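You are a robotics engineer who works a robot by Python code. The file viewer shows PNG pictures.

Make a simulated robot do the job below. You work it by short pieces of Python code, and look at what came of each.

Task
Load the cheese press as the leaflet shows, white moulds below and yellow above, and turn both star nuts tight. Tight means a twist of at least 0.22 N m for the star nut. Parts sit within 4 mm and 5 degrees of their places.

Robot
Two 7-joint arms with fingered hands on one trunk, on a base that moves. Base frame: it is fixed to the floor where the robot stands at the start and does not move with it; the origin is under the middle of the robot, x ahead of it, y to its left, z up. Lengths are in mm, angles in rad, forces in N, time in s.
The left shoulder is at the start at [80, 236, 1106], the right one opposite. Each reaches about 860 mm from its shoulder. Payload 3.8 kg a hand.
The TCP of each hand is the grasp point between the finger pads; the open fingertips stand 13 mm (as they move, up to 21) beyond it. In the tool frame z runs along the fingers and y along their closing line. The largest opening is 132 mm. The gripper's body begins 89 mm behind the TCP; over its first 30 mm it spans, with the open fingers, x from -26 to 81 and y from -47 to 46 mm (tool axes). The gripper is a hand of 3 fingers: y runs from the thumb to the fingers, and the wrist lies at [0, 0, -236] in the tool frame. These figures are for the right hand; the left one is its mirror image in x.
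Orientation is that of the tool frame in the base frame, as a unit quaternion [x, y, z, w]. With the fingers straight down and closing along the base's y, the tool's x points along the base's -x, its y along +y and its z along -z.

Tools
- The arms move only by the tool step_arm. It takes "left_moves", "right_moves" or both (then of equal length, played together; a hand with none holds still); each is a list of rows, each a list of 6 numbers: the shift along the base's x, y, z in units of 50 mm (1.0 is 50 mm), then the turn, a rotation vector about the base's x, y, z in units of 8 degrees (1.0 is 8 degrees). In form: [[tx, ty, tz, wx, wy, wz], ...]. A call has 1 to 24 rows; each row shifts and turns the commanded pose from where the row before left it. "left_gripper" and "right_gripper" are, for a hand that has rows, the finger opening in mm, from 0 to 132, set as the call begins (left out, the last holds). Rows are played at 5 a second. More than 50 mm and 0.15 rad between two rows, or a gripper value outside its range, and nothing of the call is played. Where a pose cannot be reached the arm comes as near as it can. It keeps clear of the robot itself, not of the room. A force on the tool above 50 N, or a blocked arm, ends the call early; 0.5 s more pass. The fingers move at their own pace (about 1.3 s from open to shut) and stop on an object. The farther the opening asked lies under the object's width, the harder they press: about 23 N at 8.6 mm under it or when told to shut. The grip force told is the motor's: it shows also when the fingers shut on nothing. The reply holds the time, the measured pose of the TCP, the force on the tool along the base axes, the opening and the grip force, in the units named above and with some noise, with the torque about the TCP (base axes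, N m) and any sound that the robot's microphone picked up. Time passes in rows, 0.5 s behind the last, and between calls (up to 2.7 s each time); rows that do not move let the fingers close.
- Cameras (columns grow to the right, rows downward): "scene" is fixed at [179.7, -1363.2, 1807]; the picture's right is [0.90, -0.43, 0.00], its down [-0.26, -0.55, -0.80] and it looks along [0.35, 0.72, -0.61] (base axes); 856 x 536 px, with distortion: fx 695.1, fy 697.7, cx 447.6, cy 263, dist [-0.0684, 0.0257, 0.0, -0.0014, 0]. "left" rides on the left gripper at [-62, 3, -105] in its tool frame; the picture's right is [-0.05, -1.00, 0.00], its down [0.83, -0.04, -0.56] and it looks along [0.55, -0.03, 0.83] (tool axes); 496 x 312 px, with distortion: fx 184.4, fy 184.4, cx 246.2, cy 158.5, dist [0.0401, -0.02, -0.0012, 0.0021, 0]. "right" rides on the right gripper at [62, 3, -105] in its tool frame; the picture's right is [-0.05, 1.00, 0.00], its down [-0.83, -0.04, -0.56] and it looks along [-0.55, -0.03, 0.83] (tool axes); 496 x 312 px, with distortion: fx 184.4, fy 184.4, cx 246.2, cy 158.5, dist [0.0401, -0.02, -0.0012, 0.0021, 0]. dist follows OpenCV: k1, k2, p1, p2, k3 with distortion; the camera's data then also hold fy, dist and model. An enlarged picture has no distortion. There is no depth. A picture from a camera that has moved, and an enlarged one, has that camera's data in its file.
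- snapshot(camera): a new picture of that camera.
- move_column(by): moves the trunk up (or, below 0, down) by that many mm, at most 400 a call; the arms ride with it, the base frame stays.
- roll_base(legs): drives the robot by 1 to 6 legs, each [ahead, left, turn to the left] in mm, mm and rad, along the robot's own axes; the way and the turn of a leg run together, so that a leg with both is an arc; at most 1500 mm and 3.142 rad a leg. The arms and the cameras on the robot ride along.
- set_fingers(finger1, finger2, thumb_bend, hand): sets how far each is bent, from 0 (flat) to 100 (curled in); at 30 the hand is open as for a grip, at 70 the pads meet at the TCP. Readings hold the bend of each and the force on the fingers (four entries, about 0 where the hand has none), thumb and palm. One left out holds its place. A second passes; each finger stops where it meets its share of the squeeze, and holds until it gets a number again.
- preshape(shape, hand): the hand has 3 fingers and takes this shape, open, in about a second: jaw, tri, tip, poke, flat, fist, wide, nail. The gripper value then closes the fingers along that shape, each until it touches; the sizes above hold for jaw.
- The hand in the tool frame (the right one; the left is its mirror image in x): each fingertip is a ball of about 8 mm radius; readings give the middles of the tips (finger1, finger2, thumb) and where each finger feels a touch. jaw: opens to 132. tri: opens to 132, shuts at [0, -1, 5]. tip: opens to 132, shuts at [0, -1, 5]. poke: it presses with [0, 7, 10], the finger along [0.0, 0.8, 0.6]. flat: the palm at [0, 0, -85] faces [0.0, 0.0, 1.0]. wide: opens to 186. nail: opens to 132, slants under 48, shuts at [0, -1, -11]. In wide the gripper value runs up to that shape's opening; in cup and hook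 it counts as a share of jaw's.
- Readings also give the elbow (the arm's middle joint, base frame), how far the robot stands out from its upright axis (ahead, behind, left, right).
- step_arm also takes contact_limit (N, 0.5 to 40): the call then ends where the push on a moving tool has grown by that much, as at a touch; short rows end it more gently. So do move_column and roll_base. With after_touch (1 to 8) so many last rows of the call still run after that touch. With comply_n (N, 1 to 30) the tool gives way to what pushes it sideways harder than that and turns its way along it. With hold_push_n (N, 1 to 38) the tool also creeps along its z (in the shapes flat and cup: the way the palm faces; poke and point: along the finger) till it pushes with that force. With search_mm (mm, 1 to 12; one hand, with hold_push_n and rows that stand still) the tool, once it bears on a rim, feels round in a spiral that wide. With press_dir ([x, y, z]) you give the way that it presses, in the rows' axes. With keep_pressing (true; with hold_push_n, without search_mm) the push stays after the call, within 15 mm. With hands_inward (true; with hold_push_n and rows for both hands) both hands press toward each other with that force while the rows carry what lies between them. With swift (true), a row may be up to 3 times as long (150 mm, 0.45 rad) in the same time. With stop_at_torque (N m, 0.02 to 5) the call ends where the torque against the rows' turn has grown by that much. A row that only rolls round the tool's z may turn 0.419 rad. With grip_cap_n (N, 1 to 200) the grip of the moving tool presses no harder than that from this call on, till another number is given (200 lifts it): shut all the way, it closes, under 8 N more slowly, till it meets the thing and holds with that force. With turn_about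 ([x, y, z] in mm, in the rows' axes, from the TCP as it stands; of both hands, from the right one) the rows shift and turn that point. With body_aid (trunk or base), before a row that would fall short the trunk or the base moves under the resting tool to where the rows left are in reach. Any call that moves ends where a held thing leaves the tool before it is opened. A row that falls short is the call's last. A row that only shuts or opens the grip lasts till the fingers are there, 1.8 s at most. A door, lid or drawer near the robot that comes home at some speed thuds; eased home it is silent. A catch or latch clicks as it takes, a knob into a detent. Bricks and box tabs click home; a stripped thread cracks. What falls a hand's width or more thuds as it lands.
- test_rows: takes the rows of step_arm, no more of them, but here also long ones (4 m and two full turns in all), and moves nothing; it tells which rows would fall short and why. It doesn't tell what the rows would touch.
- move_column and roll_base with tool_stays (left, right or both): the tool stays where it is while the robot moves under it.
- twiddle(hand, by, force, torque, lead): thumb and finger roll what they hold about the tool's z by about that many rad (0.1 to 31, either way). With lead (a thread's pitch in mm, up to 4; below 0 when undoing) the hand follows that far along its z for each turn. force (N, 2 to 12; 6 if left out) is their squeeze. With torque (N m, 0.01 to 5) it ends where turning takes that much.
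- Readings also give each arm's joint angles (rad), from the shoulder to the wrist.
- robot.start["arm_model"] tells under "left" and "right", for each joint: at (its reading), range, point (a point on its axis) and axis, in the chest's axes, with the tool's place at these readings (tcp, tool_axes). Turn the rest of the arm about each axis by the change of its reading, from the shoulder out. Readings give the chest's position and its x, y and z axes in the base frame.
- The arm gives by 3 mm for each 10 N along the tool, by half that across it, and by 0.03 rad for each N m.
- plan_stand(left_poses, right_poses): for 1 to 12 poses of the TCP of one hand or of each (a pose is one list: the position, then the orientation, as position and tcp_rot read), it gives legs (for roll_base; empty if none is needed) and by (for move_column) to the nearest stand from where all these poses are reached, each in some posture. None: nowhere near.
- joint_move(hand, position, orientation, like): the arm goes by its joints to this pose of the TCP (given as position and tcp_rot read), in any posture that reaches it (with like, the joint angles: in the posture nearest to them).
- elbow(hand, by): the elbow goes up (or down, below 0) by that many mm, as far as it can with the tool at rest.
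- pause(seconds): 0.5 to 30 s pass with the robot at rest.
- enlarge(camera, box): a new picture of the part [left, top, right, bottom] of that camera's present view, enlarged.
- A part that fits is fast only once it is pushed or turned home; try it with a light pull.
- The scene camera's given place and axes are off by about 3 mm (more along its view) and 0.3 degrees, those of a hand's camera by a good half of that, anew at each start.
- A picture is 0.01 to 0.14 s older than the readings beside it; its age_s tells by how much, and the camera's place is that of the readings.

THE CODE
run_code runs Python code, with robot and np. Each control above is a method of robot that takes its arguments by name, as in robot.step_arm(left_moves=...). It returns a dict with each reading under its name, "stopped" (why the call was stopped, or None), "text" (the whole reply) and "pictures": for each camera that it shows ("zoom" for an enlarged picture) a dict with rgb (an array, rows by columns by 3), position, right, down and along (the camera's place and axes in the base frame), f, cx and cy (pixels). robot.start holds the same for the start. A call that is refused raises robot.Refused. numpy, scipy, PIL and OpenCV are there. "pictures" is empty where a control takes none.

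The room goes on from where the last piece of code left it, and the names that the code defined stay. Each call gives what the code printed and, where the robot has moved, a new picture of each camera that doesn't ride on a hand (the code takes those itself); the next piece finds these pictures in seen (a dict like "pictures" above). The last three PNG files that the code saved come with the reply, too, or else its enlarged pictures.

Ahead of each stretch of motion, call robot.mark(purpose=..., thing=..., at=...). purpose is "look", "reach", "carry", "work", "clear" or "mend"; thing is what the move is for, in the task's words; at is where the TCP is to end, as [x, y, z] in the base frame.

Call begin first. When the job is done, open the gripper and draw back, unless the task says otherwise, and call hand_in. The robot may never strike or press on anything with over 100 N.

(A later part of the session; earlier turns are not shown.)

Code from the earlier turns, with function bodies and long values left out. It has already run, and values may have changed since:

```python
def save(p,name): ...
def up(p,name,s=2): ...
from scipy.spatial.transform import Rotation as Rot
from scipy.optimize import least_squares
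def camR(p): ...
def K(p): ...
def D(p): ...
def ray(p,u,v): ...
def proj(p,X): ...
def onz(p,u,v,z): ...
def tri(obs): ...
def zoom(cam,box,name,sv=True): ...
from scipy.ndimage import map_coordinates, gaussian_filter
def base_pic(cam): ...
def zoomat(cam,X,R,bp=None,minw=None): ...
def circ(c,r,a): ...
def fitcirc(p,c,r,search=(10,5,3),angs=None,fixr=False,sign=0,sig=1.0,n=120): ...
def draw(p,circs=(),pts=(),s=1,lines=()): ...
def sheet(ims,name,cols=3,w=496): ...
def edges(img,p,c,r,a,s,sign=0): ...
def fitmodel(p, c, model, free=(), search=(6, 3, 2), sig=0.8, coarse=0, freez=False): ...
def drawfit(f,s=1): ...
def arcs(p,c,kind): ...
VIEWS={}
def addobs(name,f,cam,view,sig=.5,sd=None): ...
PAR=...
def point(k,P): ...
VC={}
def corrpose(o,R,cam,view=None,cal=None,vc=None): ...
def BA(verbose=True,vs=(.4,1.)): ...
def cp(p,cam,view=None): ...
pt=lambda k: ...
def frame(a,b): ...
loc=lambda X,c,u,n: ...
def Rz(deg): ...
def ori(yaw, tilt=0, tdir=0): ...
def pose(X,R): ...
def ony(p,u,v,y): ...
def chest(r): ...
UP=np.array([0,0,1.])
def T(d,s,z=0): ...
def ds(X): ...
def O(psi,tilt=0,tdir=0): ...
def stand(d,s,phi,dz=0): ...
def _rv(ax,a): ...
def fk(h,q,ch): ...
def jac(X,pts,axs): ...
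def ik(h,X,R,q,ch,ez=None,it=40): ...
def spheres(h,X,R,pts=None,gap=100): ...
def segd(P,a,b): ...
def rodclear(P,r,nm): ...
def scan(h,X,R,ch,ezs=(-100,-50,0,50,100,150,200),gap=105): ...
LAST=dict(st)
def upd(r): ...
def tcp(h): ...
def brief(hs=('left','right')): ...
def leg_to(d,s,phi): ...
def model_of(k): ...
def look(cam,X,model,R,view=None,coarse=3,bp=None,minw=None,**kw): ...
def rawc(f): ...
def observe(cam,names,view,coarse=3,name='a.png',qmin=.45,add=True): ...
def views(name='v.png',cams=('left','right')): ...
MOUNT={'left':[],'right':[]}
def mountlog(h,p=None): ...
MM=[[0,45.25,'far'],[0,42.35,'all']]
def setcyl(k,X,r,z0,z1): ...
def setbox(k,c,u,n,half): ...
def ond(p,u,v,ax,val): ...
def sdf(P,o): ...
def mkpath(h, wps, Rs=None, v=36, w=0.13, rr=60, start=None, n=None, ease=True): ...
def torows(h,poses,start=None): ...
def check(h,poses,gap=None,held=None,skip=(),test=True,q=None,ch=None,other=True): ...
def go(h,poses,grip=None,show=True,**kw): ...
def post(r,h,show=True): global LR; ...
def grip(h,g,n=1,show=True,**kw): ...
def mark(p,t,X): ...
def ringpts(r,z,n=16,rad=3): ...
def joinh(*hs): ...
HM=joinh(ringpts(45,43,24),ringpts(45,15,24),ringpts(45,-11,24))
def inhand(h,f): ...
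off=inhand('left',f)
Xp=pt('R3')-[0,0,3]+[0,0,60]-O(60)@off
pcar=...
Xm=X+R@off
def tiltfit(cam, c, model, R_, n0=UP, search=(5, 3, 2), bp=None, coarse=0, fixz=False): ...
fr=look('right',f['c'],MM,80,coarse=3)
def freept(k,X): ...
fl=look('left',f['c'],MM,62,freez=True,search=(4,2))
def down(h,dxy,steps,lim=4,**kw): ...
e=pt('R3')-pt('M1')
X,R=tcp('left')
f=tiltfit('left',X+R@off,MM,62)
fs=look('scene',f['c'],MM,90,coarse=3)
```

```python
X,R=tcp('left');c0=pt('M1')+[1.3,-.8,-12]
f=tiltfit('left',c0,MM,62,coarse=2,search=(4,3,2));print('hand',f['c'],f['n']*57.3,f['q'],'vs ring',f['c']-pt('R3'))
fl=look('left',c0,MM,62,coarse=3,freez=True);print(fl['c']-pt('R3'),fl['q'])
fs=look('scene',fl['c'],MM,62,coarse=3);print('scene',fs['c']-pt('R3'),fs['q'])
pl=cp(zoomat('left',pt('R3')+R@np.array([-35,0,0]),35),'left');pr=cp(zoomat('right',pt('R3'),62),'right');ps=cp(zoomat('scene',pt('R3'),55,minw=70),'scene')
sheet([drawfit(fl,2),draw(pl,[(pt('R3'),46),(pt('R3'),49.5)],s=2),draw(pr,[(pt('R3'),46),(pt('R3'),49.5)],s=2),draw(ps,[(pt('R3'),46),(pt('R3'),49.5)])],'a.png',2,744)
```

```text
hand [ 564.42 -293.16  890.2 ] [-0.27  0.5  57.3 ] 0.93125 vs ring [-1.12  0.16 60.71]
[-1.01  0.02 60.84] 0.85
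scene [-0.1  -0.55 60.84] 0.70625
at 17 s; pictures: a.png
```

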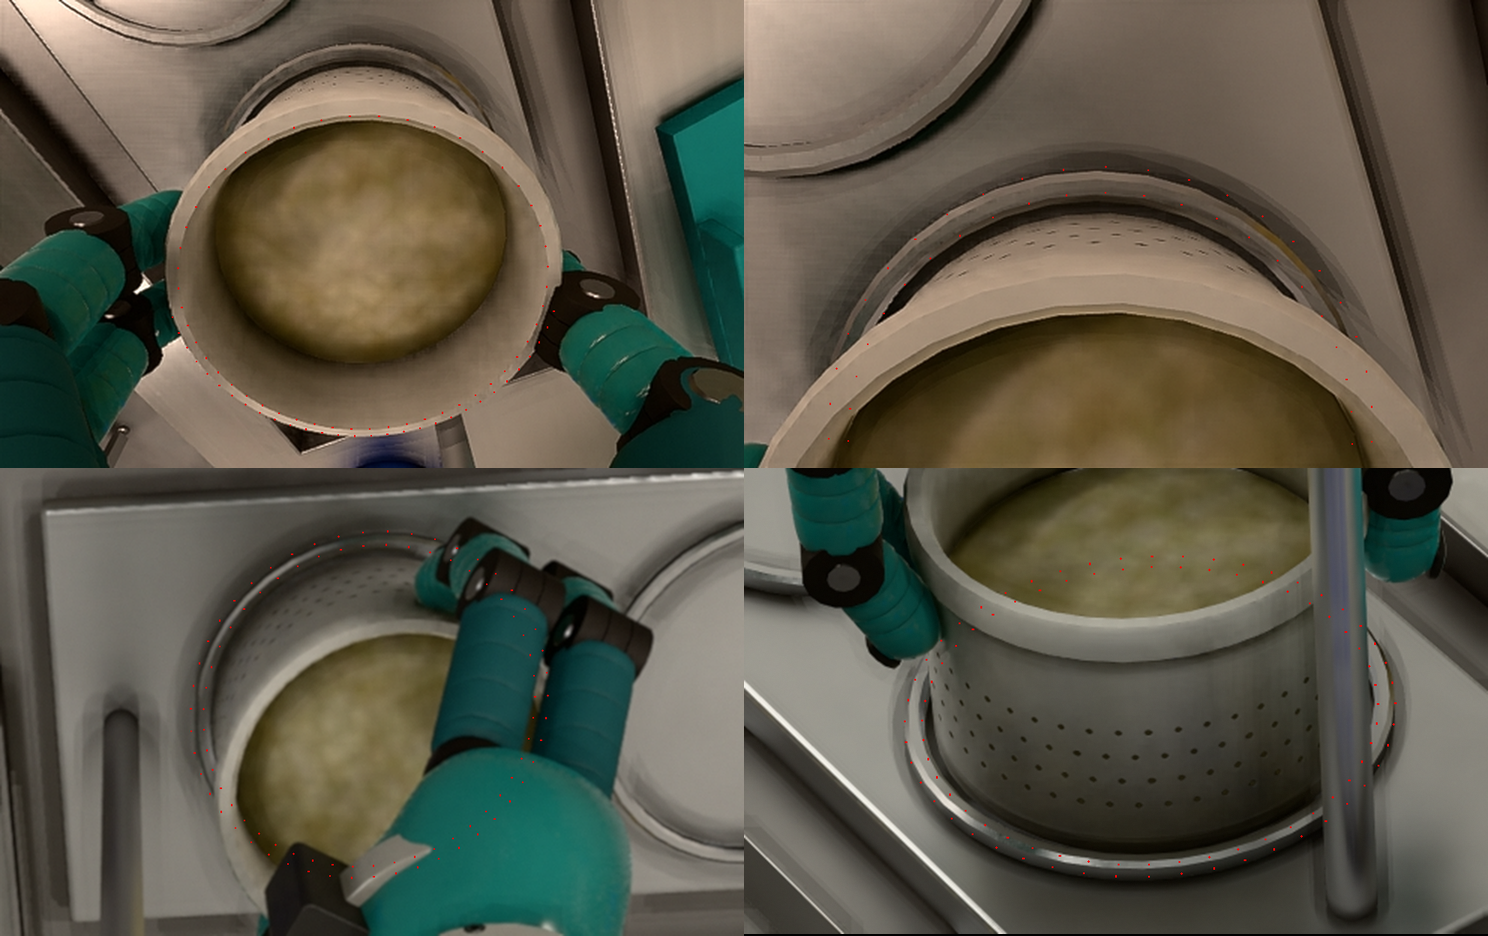

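```python
ims=[];ZZ={}
for k in['PNR','PFR','RB2']:
    for cam,v in[('scene','scene0'),('right','right1')]:
        raw=zoomat(cam,pt(k),10,cp(base_pic(cam),cam,v),minw=30 if cam=='right' else 44);p=cp(raw,cam,v);ZZ[k,cam]=p
        im=draw(p,pts=[pt(k)],s=744/p['rgb'].shape[1]);ims.append(im)
sheet(ims,'a.png',2,744)
```

```text
at 17 s; pictures: a.png
```

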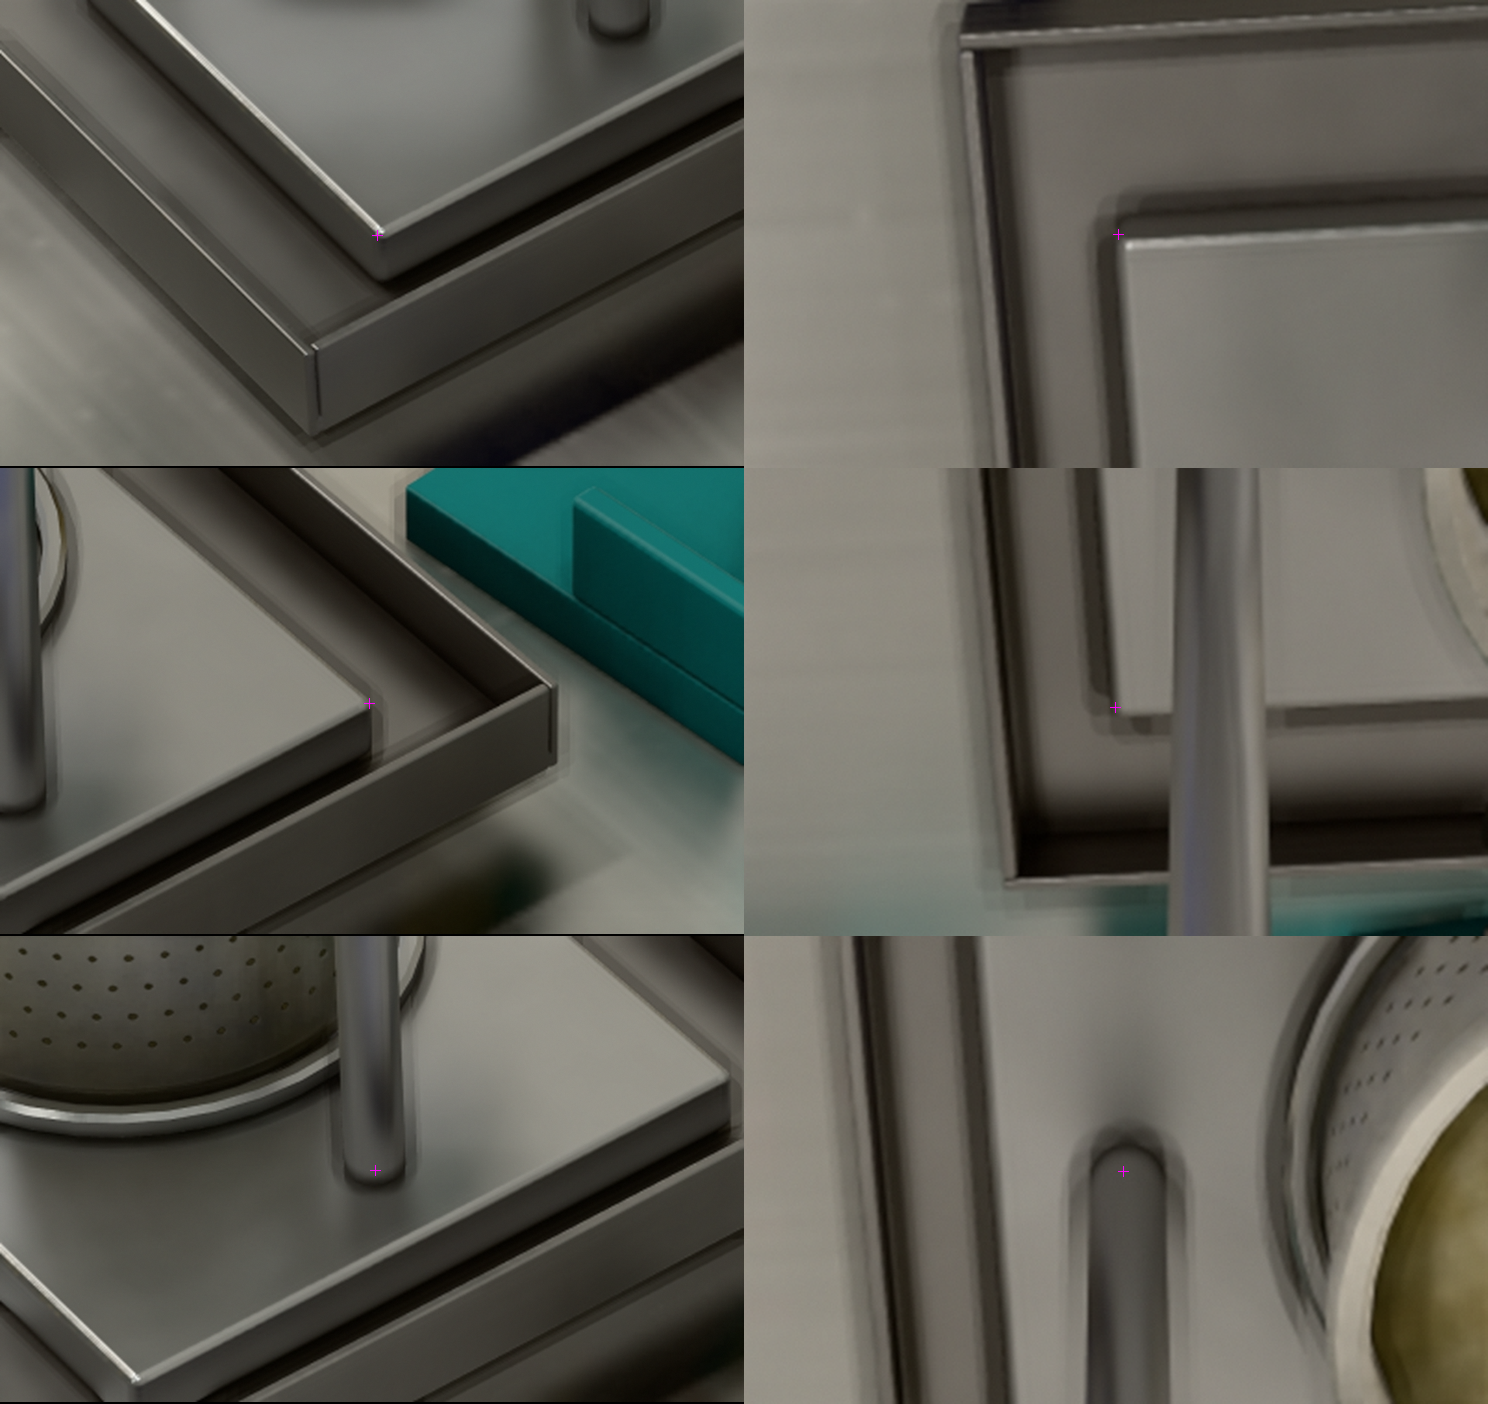

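```python
for k,a_,b_ in[('PNR',(381,233),(382,241)),('PFR',(368,235),(376,244)),('RB2',(374,230),(383,246))]:
    ps,pr=ZZ[k,'scene'],ZZ[k,'right'];s1=856/744;s2=496/744
    print(k,tri([(ps,a_[0]*s1,a_[1]*s1),(pr,b_[0]*s2,b_[1]*s2)]),pt(k))
ims=[]
for k in['Y3','W3']:
    p=cp(zoomat('scene',pt(k)-[0,0,45],40,minw=55),'scene');ims.append(draw(p,[(pt(k)-[0,0,60],44)]))
p=cp(zoomat('scene',fl['c']-[0,0,45],40,minw=55),'scene');ims.append(draw(p,[(fs['c']-[0,0,60],44)]))
p=cp(zoomat('left',fl['c']-[0,0,60]+R@np.array([-44,0,0]),15,minw=60),'left');ims.append(draw(p,[(fl['c']-[0,0,60],44)],s=1.5))
sheet(ims,'a.png',2,744)
```

```text
PNR (array([ 527.03, -389.76,  825.76]), [0.0, 0.0]) [ 526.1  -390.87  826.5 ]
PFR (array([ 642.4 , -364.9 ,  826.09]), [0.4, 0.4]) [ 641.96 -365.63  826.5 ]
RB2 (array([ 580.99, -361.02,  827.04]), [0.6, 0.6]) [ 580.43 -361.71  826.5 ]
at 17 s; pictures: a.png
```

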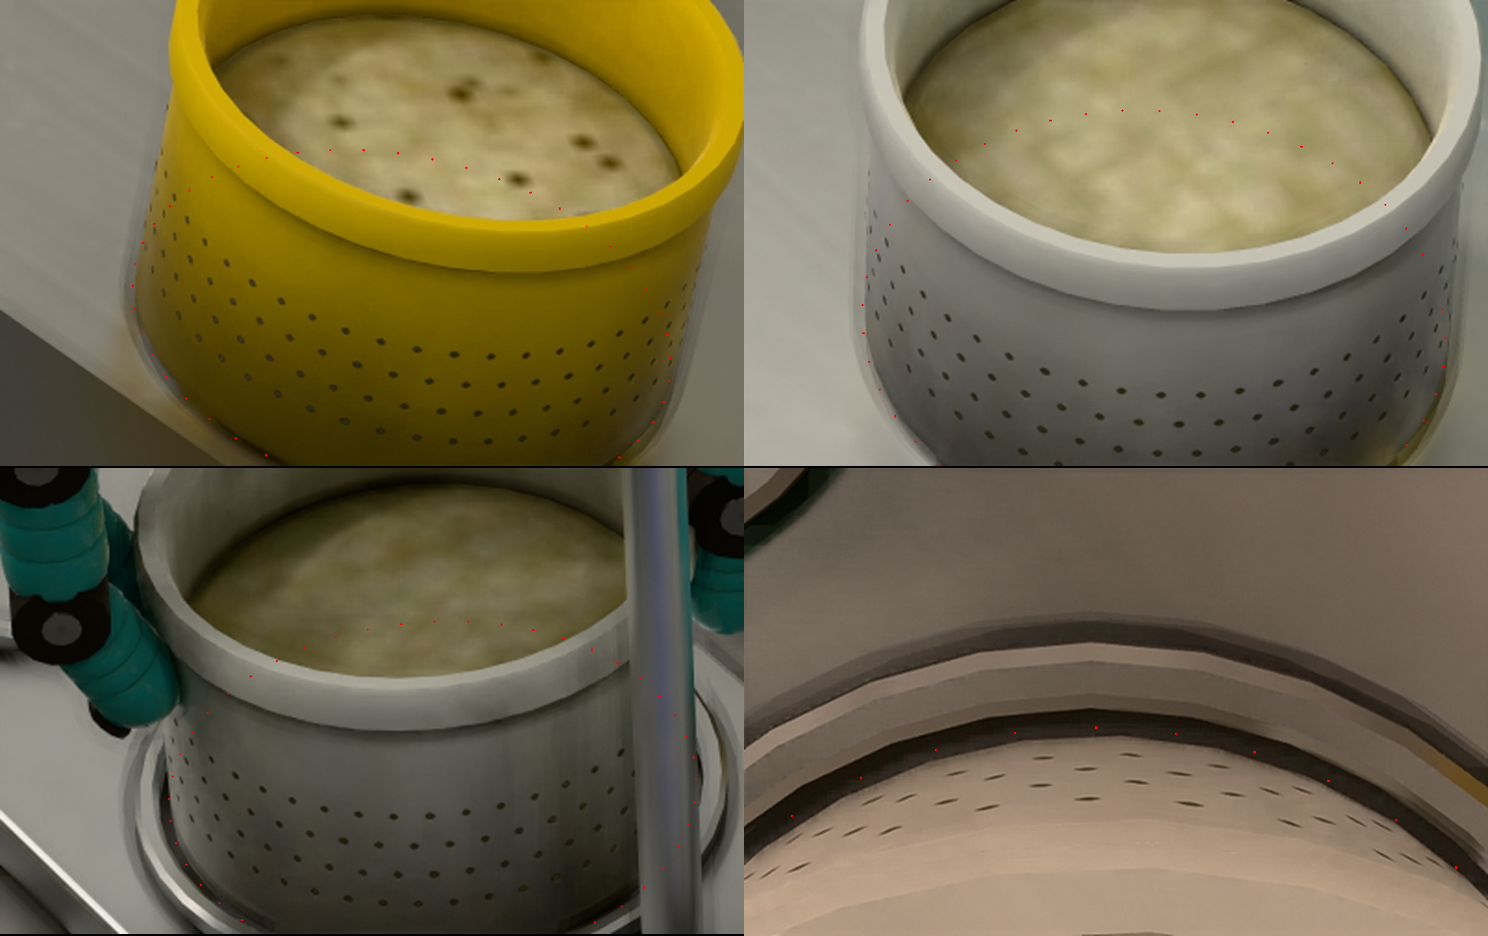

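```python
for k,a_,b_ in[('PNR',(381,233),(382,241)),('PFR',(368,235),(376,244)),('RB2',(374,230),(383,246))]:
    for cam,v,uv,s in[('scene','scene0',a_,856/744),('right','right1',b_,496/744)]:
        p=ZZ[k,cam];X=onz(p,uv[0]*s,uv[1]*s,826.5);V=VIEWS[v]
        addobs(k,dict(p=p,c=V['o']+V['R'].T@(camR(p)@(X-p['position']))),cam,v,.5)
r=upd(robot.step_arm(left_moves=[[1.6/50,.5/50,0,0,0,0]]+[[0,0,-1.2/50,0,0,0]]*5+[[0]*6]*2,contact_limit=6));post(r,'left')
fl=look('left',fl['c']+[1.6,.5,-2],MM,62,coarse=3,freez=True);print(fl['c']-pt('R3'),fl['q'])
fs=look('scene',fl['c'],MM,62,coarse=3);print('scene',fs['c']-pt('R3'),fs['q'])
ps=cp(zoomat('scene',pt('R3'),55,minw=70),'scene');p=cp(zoomat('left',fl['c']-[0,0,60]+R@np.array([-44,0,0]),15,minw=90),'left');sheet([draw(ps),draw(p,s=1.5)],'a.png',2,744)
```

```text
EXTRA {'left_touch': [[-10.1, 41.4, 4.8], [11.0, 40.0, 5.1], [0.9, -46.9, 3.0]], "left joints allow a turn about the tool's z of": [3.665, -2.618], 'stopped in row 5 (left hand)': "the force on the tool changed by as much as was asked; the commanded pose now lies on the row's line, as far along as the tool got"}
t 18.9 stopped stopped in row 5 (left hand): the force on the tool changed by as much as was asked; the commanded pose now lies on the row's line, as far along as the tool got base [94.0, -292.0, 0.209] chest [77.2, -294.1, 1181.1]
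left [ 563.6 -293.9  874.7] ds [488.51 406.66 874.7 ] F [-0.9, 0.4, -1.7] M [0.02, 0.08, 0.0] gap 79.0 grip 15.0 
   q [1.504, 0.155, -1.178, 1.126, -1.84, 1.574, 0.717] elbow [ 361.57  136.12 1116.7 ] rod (21, 'box2')
[ 0.37  0.05 59.84] 0.73125
scene [ 1.35  0.81 59.84] 0.7625
at 19 s; pictures: scene, a.png
```

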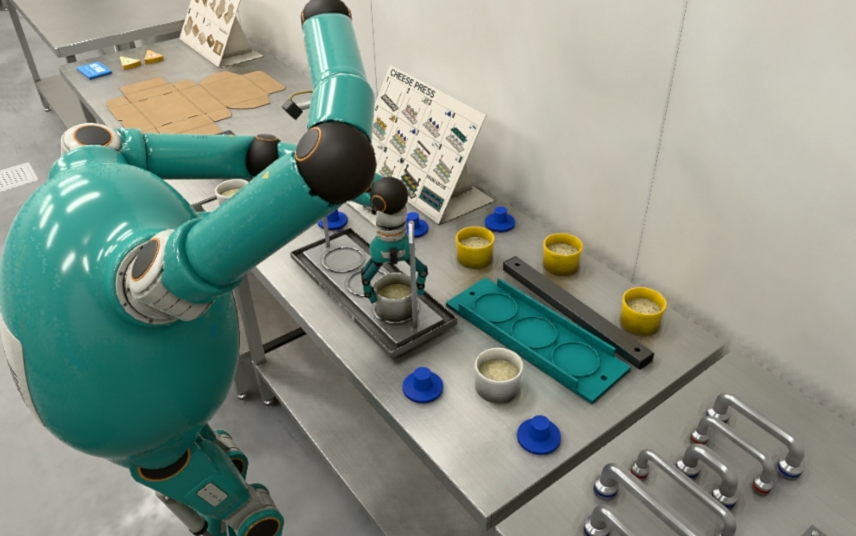

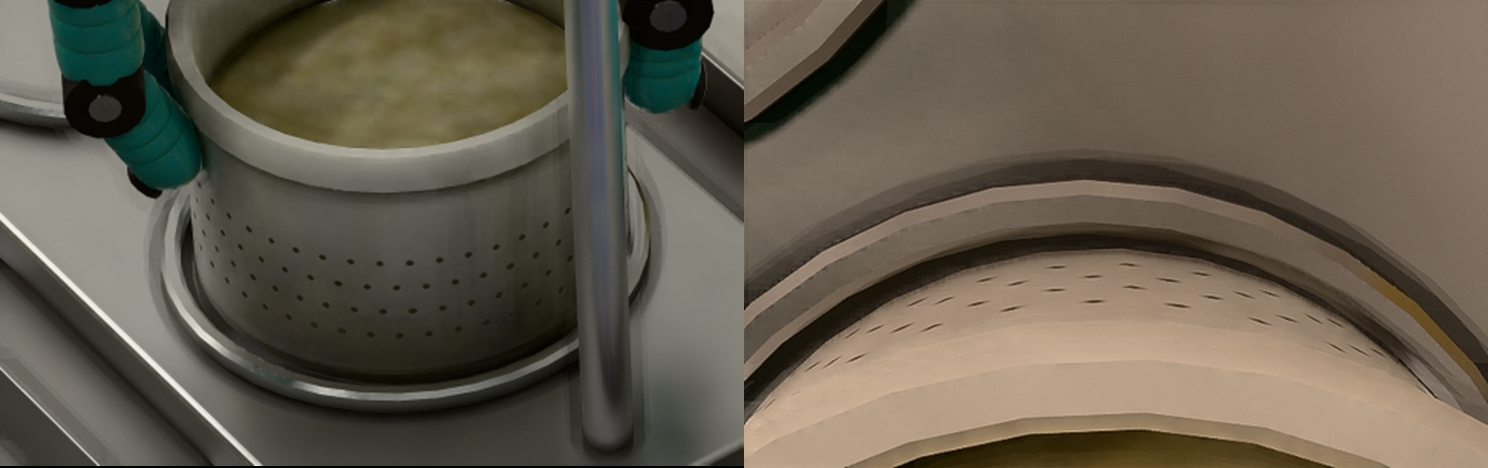

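```python
BA(0)
def placed(k,X,z0,h,r): setcyl(k,X,r,z0,z0+h)
placed('W2',pt('R3'),827,62,45.3)
X,R=tcp('left');Xg=pt('W1')-[0,0,14]
pa=[(X,R),(X+[0,0,3],R)]+mkpath('left',[X+[0,0,70],T(400,300,X[2]+70),T(345,110,X[2]+65),Xg+[0,0,80],Xg],O(60),start=(X+[0,0,3],R),v=42)
check('left',pa,108)
```

```text
left 23 rows; ikerr 0.0 q [ 0.66  1.63 -0.89  1.63 -1.5   1.17 -0.33] elbow [ 125.84 -251.2  1197.61] | [(5, 'W2', 'dist', 1), (7, 'W1', 'dist', 22), (21, 'rod2', 'box', 0), (32, 'press', 'dist', 0), (33, 'table', 'dist', 22)]
   every row is in reach
at 19 s; pictures: scene
```

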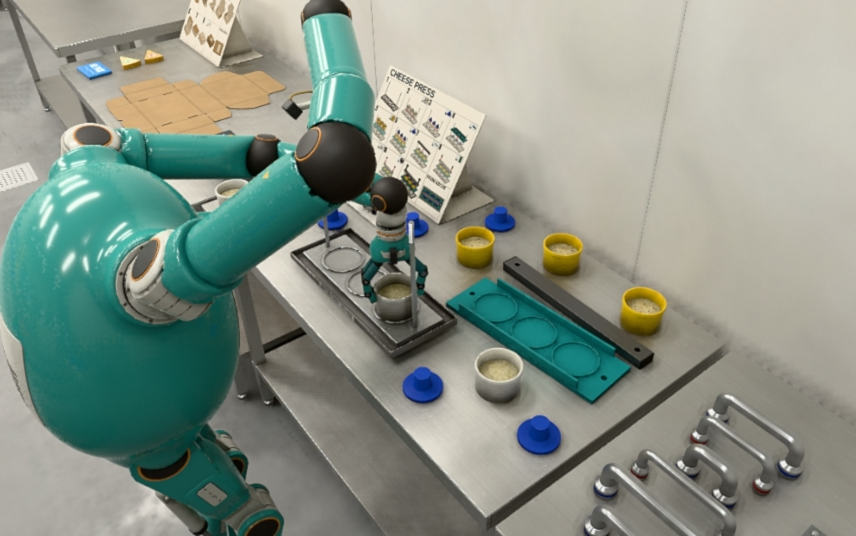

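```python
_check=check
def dense(h,poses,start=None,k=3):
    from scipy.spatial.transform import Slerp
    out=[];X,R=start or tcp(h)
    for x,r in poses:
        sl=Slerp([0,1],Rot.from_matrix([R,r]))
        out+=[(X+(x-X)*t,sl(t).as_matrix()) for t in np.arange(1,k+1)/k];X,R=x,r
    return out
def check(h,poses,gap=None,held=None,skip=(),test=True,q=None,ch=None,start=None,other=True):
    q=_check(h,dense(h,poses,start),gap,held,skip,False,q,ch,other)
    if test: 
        ps=poses if len(poses)<=24 else [poses[int(round(i))] for i in np.linspace(0,len(poses)-1,24)]
        print('  ',len(poses),'rows:',robot.test_rows(**{h+'_moves':torows(h,ps)})['text'].split('\n')[0])
    return q
mark('clear','white mould',tcp('left')[0]);grip('left',110,show=False)
X,R=tcp('left')
pa=mkpath('left',[X+[0,0,75],T(400,300,X[2]+75),T(345,110,X[2]+75),Xg+[0,0,100],Xg],O(60),v=43)
check('left',pa,110)
mark('reach','white mould',Xg);go('left',pa)
f=look('left',pt('W1'),MM,62,freez=True,coarse=2,search=(4,3,2));print(f['c']-pt('W1'),f['q'],inhand('left',f));addobs('W1',rawc(f),'left','left4',.3,.7)
c0=pt('R3')+[0,0,59.5]
fs=look('scene',c0,MM,62,coarse=3);fr=look('right',c0,MM,62,coarse=3)
Xt,e=tri([(x['p'],*proj(x['p'],x['c'])[0]) for x in(fs,fr)]);print('placed',Xt-pt('R3'),Xt,e,fs['q'],fr['q'])
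ft=tiltfit('scene',Xt,MM,62,fixz=True);print(ft['n']*57.3)
sheet([drawfit(f),drawfit(fs),drawfit(fr)],'a.png')
```

```text
EXTRA {'left_mean force': [-0.23, -0.05, 0.14], 'right_mean force': [-0.14, -0.07, -0.06], "left joints allow a turn about the tool's z of": [3.665, -2.618]}
left 63 rows; ikerr 0.0 q [ 0.66  1.63 -0.89  1.63 -1.5   1.17 -0.33] elbow [ 125.83 -251.21 1197.62] | [(7, 'W1', 'dist', 62), (7, 'W2', 'dist', 0), (21, 'rod2', 'box', 0), (33, 'table', 'dist', 62), (39, 'press', 'dist', 0)]
   21 rows: every row is in reach
EXTRA {"left joints allow a turn about the tool's z of": [2.618, -3.316]}
t 24.9 stopped None base [94.0, -292.0, 0.209] chest [77.2, -294.0, 1181.3]
left [344.7 309.2 848.1] ds [ 402.4  -229.13  848.1 ] F [0.7, -1.2, 0.3] M [-0.02, -0.02, -0.01] gap 109.8 grip 0.1 
   q [0.71, 1.646, -0.958, 1.634, -1.48, 1.15, -0.335] elbow [ 125.76 -249.62 1202.8 ] rod (299, 'prox1')
[-0.6   0.61  0.28] 0.9625 [  1.48   0.87 -13.73]
placed [ 2.4   1.17 58.65] [ 568.08 -292.02  888.51] [0.4, 0.4] 0.84375 0.8625
[ 0.01 -0.08 57.3 ]
at 25 s; pictures: scene, a.png
```

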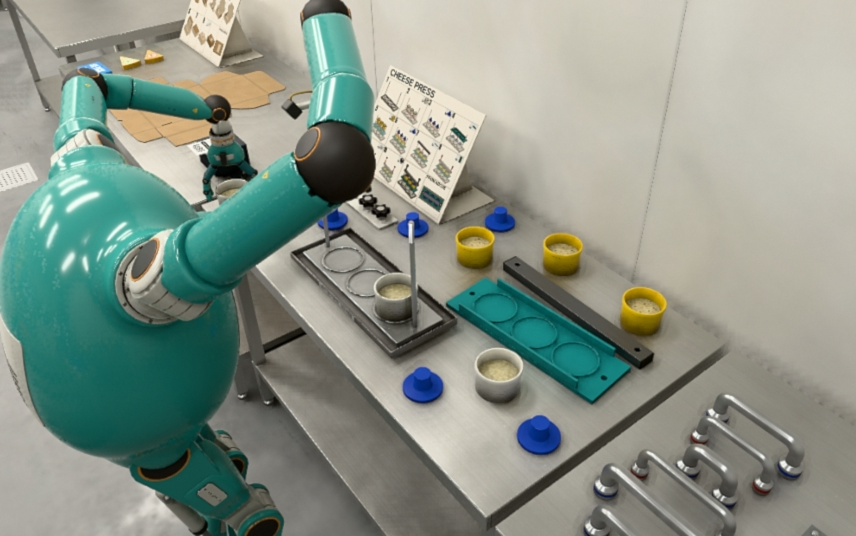

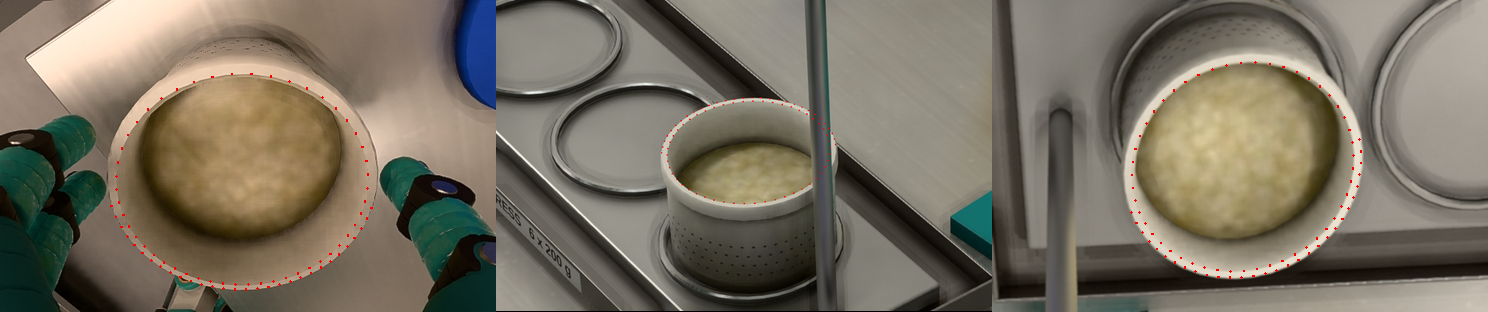

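```python
ZT=799.8;MH=61.8
freept('W2p',Xt);addobs('W2p',rawc(fs),'scene','scene0',.3);addobs('W2p',rawc(fr),'right','right1',.3);BA(0)
placed('W2',pt('W2p'),827,62,45.3)
def slot(i,z): c=pt('R%d'%i);return np.array([c[0],c[1],z])
def heldfit(h,c0,model=None,R_=62):
    f=tiltfit(h,c0,model or MM,R_,coarse=4,search=(4,3,2));return f
grip('left',60,show=False)
X,R=tcp('left');f=heldfit('left',X+[0,0,14]);off=inhand('left',f);print(off,f['n']*57.3,f['q'],LAST['left_grasp_force'])
Xp=slot(2,PAR['pz']+MH)-O(60)@off
pcar=mkpath('left',[X+[0,0,70],T(345,100,X[2]+70),T(400,250,X[2]+70),Xp+[0,0,45],Xp+[0,0,12]],O(60),v=38)
q=check('left',pcar,88,HM,skip=('W1','table'))
```

```text
EXTRA {'left_mean force': [-0.09, 0.1, 0.15], 'left_touch': [[-11.3, 40.8, 5.1], [9.8, 42.0, 4.8], [-1.1, -47.5, 5.0]], 'right_mean force': [0.04, -0.1, 0.21], "left joints allow a turn about the tool's z of": [2.618, -3.316]}
[ -0.58  -0.03 -13.42] [-1.8   2.47 57.22] 0.69375 15.0
left 57 rows; ikerr 0.0 q [ 1.39  0.48 -1.13  1.49 -1.83  1.63  0.72] elbow [ 367.43   24.42 1114.47] | [(11, 'press', 'held', 56), (19, 'W2', 'held', 53), (29, 'rod1', 'fore', 56)]
   19 rows: every row is in reach
at 26 s; pictures: scene, 232_zoom.png
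```

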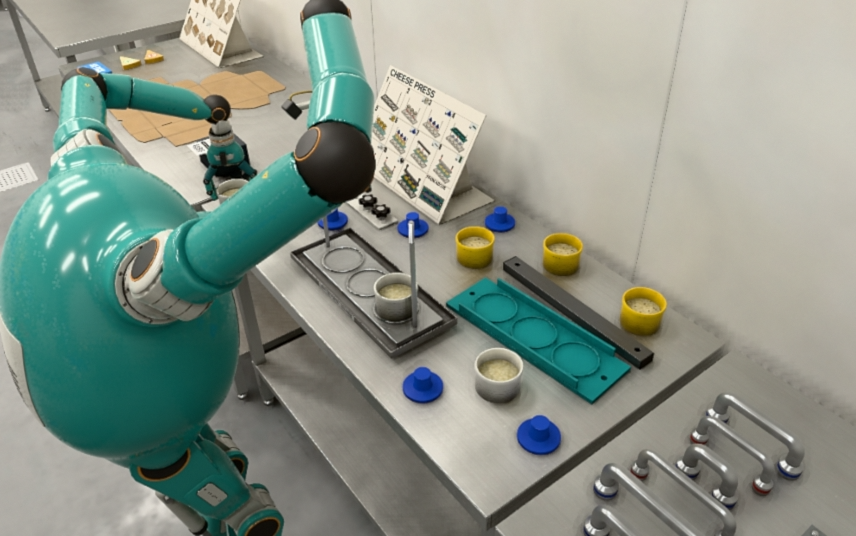

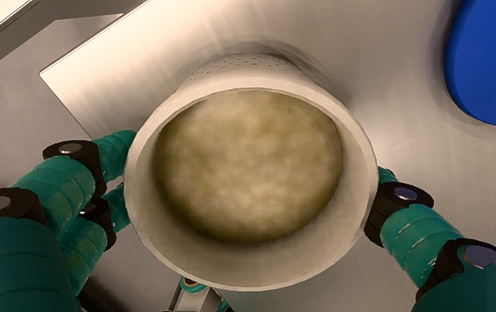

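```python
def bestfit(cam,c0,model,R_,dz=(-2,0,2),coarse=4,freez=True,bp=None,view=None,minw=None):
    bp=bp or base_pic(cam);raw=zoomat(cam,c0,R_,cp(bp,cam,view),minw=minw);p=cp(raw,cam,view);best=None
    for z in dz:
        d=c0-p['position'];f=fitmodel(p,c0+d/d[2]*z,model,coarse=coarse,search=(4,3,2),freez=freez)
        if best is None or f['q']>best['q']:best=f
    best['raw']=raw;return best
MM2=MM+[[-7,45.25,'near']]
X,R=tcp('left');f=bestfit('left',X+[0,0,14],MM,62);off=inhand('left',f);print(off,f['q'])
Xp=slot(2,PAR['pz']+MH)-O(60)@off
pcar=mkpath('left',[X+[0,0,70],T(345,100,X[2]+70),T(400,250,X[2]+70),Xp+[0,0,45],Xp+[0,0,12]],O(60),v=38)
mark('carry','white mould',Xp);go('left',pcar)
X,R=tcp('left');f=bestfit('left',X+R@off,MM,62,coarse=2);print('hand',f['c']-slot(2,PAR['pz']+MH),f['q'])
ft=tiltfit('left',f['c'],MM,62,search=(3,2));print(ft['n']*57.3,ft['q'])
fs=look('scene',f['c'],MM,62,coarse=3);print('scene',fs['c']-slot(2,PAR['pz']+MH),fs['q'])
sheet([drawfit(f),drawfit(fs)],'a.png',2,600)
```

```text
[  3.03  -1.98 -11.78] 0.93125
EXTRA {'left_touch': [[-10.7, 42.1, 5.2], [10.0, 41.3, 4.7], [-1.2, -47.3, 3.3]], "left joints allow a turn about the tool's z of": [3.665, -2.443]}
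t 30.2 stopped None base [94.0, -292.0, 0.209] chest [79.1, -293.8, 1180.6]
left [ 540.7 -184.5  888.9] ds [489.32 294.9  888.9 ] F [0.3, -0.1, -2.9] M [0.02, -0.03, 0.0] gap 79.4 grip 15.1 
   q [1.401, 0.494, -1.136, 1.506, -1.81, 1.621, 0.723] elbow [ 368.51   18.21 1112.8 ] rod (28, 'fore1')
hand [ 0.23 -0.08 13.47] 0.9625
[-0.29  0.08 57.3 ] 0.9375
scene [ 0.36  0.77 13.47] 0.88125
at 30 s; pictures: scene, a.png
```

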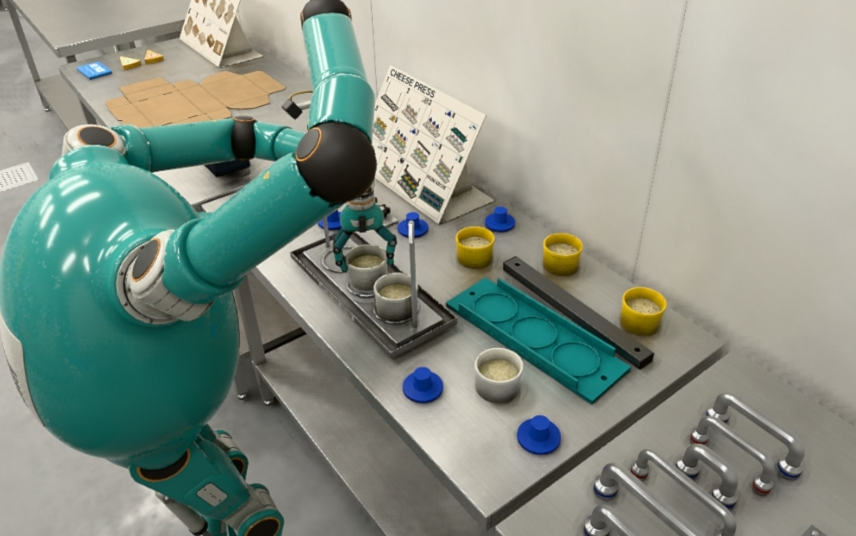

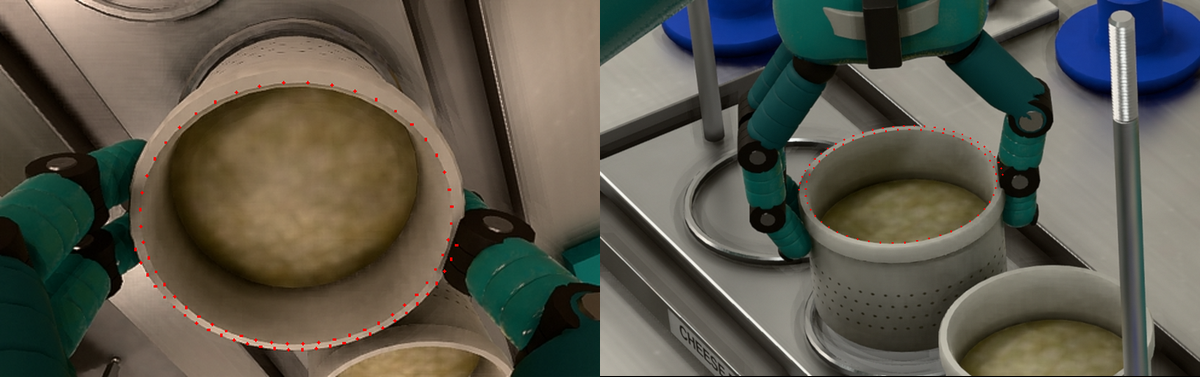

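```python
def setdown(h,dxy,dz,lim=4,extra=2.5):
    steps=[];rem=dz
    while rem>4.5: s=min(5,rem-3.5);steps.append(s);rem-=s
    k=int(np.ceil((rem+extra)/1.5));steps+=[(rem+extra)/k]*k
    return down(h,dxy,steps,lim)
setdown('left',[-.3,-.3],13.5)
X,R=tcp('left');f=bestfit('left',X+R@off,MM,62,coarse=2);e=f['c']-slot(2,PAR['pz']+MH);print('hand',e,f['q'])
if abs(e[2])<1.8:
    placed('W1',f['c'],827,62,45.3)
    mark('clear','white mould',X);grip('left',110,show=False)
    X,R=tcp('left');Xg=pt('B2')-[0,0,4]
    pa=mkpath('left',[X+[0,0,75],T(385,220,X[2]+75),T(365,70,X[2]+65),T(470,-20,X[2]+55),Xg+[0,0,70],Xg+[0,0,35]],O(60),v=43)
    check('left',pa,110)
```

```text
EXTRA {'left_touch': [[-10.8, 41.4, 4.9], [9.6, 42.4, 4.8], [-0.8, -46.6, 2.8]], "left joints allow a turn about the tool's z of": [3.665, -2.443], 'stopped in row 6 (left hand)': "the force on the tool changed by as much as was asked; the commanded pose now lies on the row's line, as far along as the tool got"}
t 31.9 stopped stopped in row 6 (left hand): the force on the tool changed by as much as was asked; the commanded pose now lies on the row's line, as far along as the tool got base [94.0, -292.0, 0.209] chest [79.1, -293.9, 1180.5]
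left [ 540.3 -184.   876.4] ds [489.03 294.32 876.4 ] F [0.3, -0.2, -2.1] M [0.02, 0.04, 0.01] gap 79.2 grip 14.9 
   q [1.388, 0.489, -1.148, 1.497, -1.824, 1.604, 0.719] elbow [ 367.53   18.51 1110.1 ] rod (26, 'fore1')
hand [-0.65 -0.64  1.04] 0.95
EXTRA {'left_mean force': [0.1, 0.05, -0.31], 'right_mean force': [-0.16, 0.13, -0.03], "left joints allow a turn about the tool's z of": [3.665, -2.443]}
left 45 rows; ikerr 0.0 q [ 1.19  0.99 -0.99  1.33 -1.75  1.53  0.03] elbow [ 301.91 -136.75 1127.26] | [(7, 'W1', 'dist', 0), (17, 'board', 'dist', 44), (27, 'rod1', 'fore', 0), (40, 'W2', 'dist', 0), (41, 'press', 'dist', 0)]
   15 rows: every row is in reach
at 33 s; pictures: scene, 249_zoom.png
```

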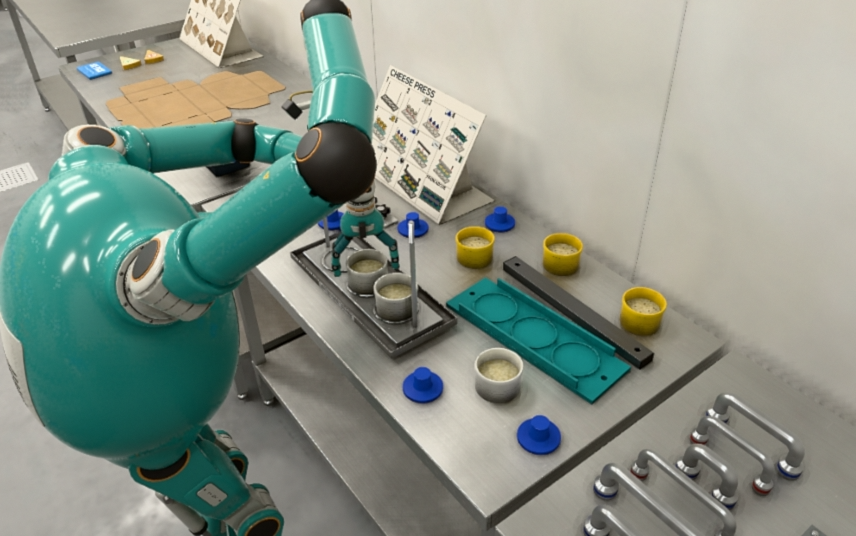

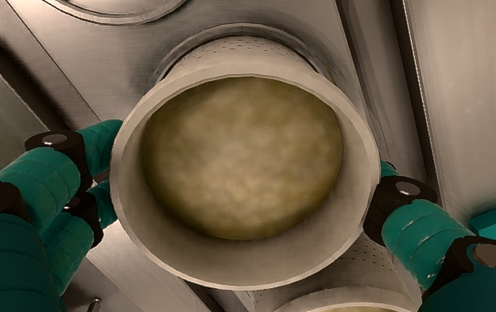

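```python
X,R=tcp('left');mark('clear','white mould',X+[0,0,55])
go('left',mkpath('left',[X+[0,0,55]],R,v=40,n=2),show=False)
X,R=tcp('left');Xg=pt('B2')-[0,0,4]
pa=mkpath('left',[T(385,220,X[2]+10),T(365,70,X[2]+5),T(470,-20,X[2]),Xg+[0,0,70],Xg],O(60),v=43,rr=50)
check('left',pa,56)
mark('reach','follower',Xg);go('left',pa,56)
KM=[[0,17,'all'],[-34.5,39.7,BA]]
f=bestfit('left',pt('B2'),[[0,17,'all'],[-34.5,39.7,'all']],50);print(f['c']-pt('B2'),f['q'],inhand('left',f));drawfit(f,2).save('a.png')
Xg=pt('W3')-[0,0,14]
pa=mkpath('right',[T(430,660,1120),Xg+[0,0,110],Xg],[(.75,O(55))],v=43,rr=90)
q=check('right',pa,110)
Xp=slot(1,PAR['pz']+MH-14)
pcar=mkpath('right',[Xg+[0,0,70],T(420,610,Xg[2]+80),T(350,480,Xg[2]+90),T(375,250,Xg[2]+95),Xp+[0,0,55],Xp+[0,0,12]],O(55),v=38,start=pa[-1])
q=check('right',pcar,88,HM,skip=('W3','table'),q=q,start=pa[-1],test=False)
```

```text
EXTRA {"left joints allow a turn about the tool's z of": [3.665, -2.269]}
left 45 rows; ikerr 0.0 q [ 1.15  0.96 -1.02  1.29 -1.78  1.47  0.01] elbow [ 301.7  -131.96 1112.21] | [(11, 'B2', 'dist', 42), (16, 'B2d', 'dist', 44), (24, 'table', 'dist', 44), (27, 'board', 'dist', 44), (31, 'W1', 'dist', 0)]
   15 rows: every row is in reach
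EXTRA {"left joints allow a turn about the tool's z of": [2.967, -2.967]}
t 37.7 stopped None base [94.0, -292.0, 0.209] chest [79.1, -294.0, 1180.6]
left [556.3 125.  836.7] ds [570.15  -4.27 836.7 ] F [-0.6, 0.0, 0.2] M [0.0, -0.01, -0.01] gap 56.0 grip 0.0 
   q [1.148, 0.953, -1.012, 1.286, -1.784, 1.471, 0.016] elbow [ 299.51 -130.29 1109.9 ] rod (86, 'box1')
[-0.79  0.01 -0.07] 0.705 [-0.94  1.53 -5.6 ]
right 42 rows; ikerr 0.0 q [ 1.52  1.23 -1.75  1.41  1.79 -1.09 -2.1 ] elbow [ 277.89  776.83 1217.01] | [(7, 'W3', 'dist', 40), (33, 'table', 'dist', 41), (38, 'tray', 'dist', 41)]
   14 rows: every row is in reach
right 63 rows; ikerr 0.0 q [ 1.8   0.16 -1.6   1.07  1.77 -1.29 -1.3 ] elbow [ 367.86  448.58 1199.03] | [(7, 'W1', 'held', 53), (11, 'press', 'held', 62), (20, 'rod1', 'held', 62), (36, 'B5', 'held', 12), (44, 'W2', 'held', 35)]
at 38 s; pictures: scene, a.png
```

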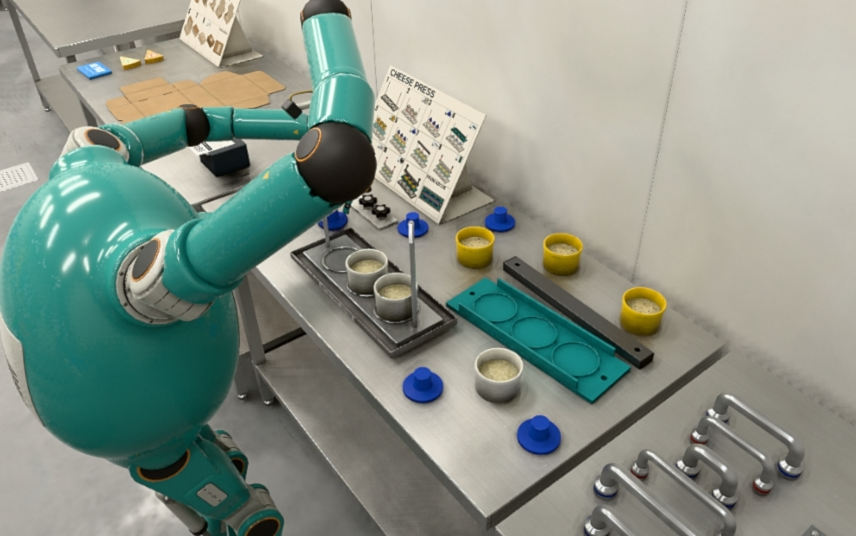

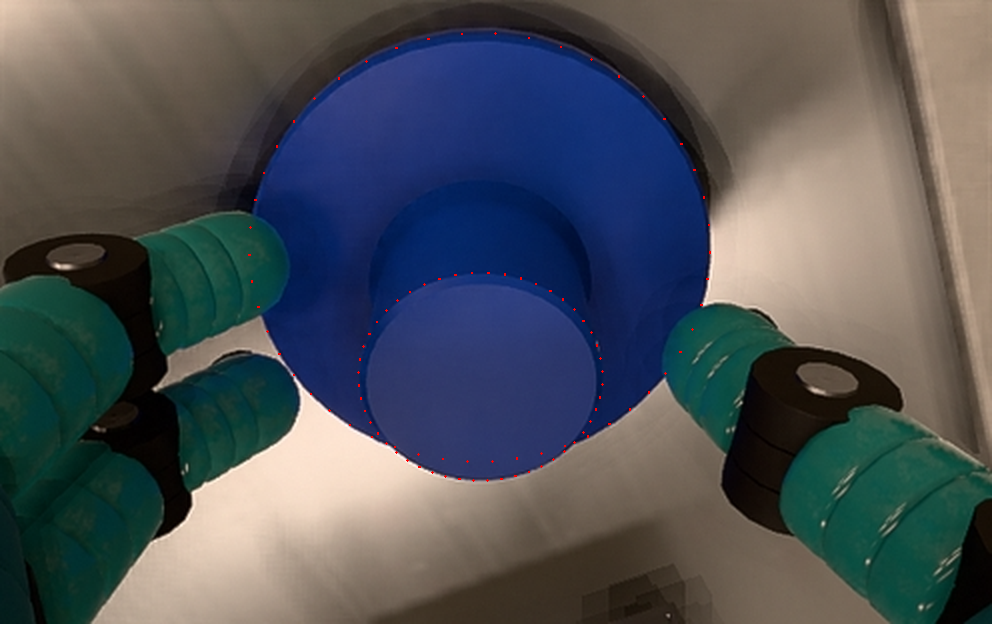

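```python
addobs('B2',rawc(f),'left','left5',.4,1.)
mark('reach','white mould',Xg);go('right',pa,110)
f=bestfit('right',pt('W3'),MM,62);print(f['c']-pt('W3'),f['q'],inhand('right',f));drawfit(f,1.5).save('b.png')
addobs('W3',rawc(f),'right','right2',.3,.7)
o=observe('right',['TH1','TH2','B5','B6','Y1'],'right2',5,'a.png');BA(1);views()
```

```text
EXTRA {"right joints allow a turn about the tool's z of": [5.236, -0.873]}
t 41.0 stopped None base [94.0, -292.0, 0.209] chest [77.3, -295.2, 1181.6]
right [ 665.8 -564.8  846.4] ds [530.98 693.07 846.4 ] F [-0.2, -1.0, -0.4] M [0.0, -0.01, 0.0] gap 109.2 grip 0.0 
   q [1.503, 1.227, -1.733, 1.407, 1.787, -1.094, -2.105] elbow [ 276.24  780.16 1214.3 ] rod (154, 'prox2')
[-0.71  0.58 -0.39] 0.9375 [ -1.69   0.95 -14.71]
TH1 right d [-0.58 -0.28  0.  ] q 1.0 
TH2 out
B5 right d [-0.3   0.64  0.  ] q 0.88 
B6 out
Y1 out
{'px': (541.7, 0.5), 'py': (-186.1, 0.5), 'pyaw': (-1.3555, 0.0), 'pz': (826.9, 1.5), 'rtz': (1087.7, 1.5), 'rsp': (110.0, 0.1), 'pl': (196.8, 0.3), 'pw': (59.0, 0.3), 'zW': (861.6, 1.5), 'zB': (842.5, 1.5), 'zT': (811.3, 1.5), 'zBar': (823.1, 1.6), 'zN': (838.1, 1.6)}
{'scene': array([ 1.03, -0.28,  1.16, -1.86,  5.93,  0.77]), 'left': array([-0.74, -0.75,  1.01, -0.59,  0.93, -1.9 ]), 'right': array([ 0.48,  0.77, -1.05, -0.82, -1.91,  1.58])}
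[('M1', 'right1', 1.2, 0.0), ('W2p', 'scene0', 0.5, 0.0), ('W2p', 'right1', 0.5, 0.0)]
at 41 s; pictures: scene, b.png, a.png, v.png
```

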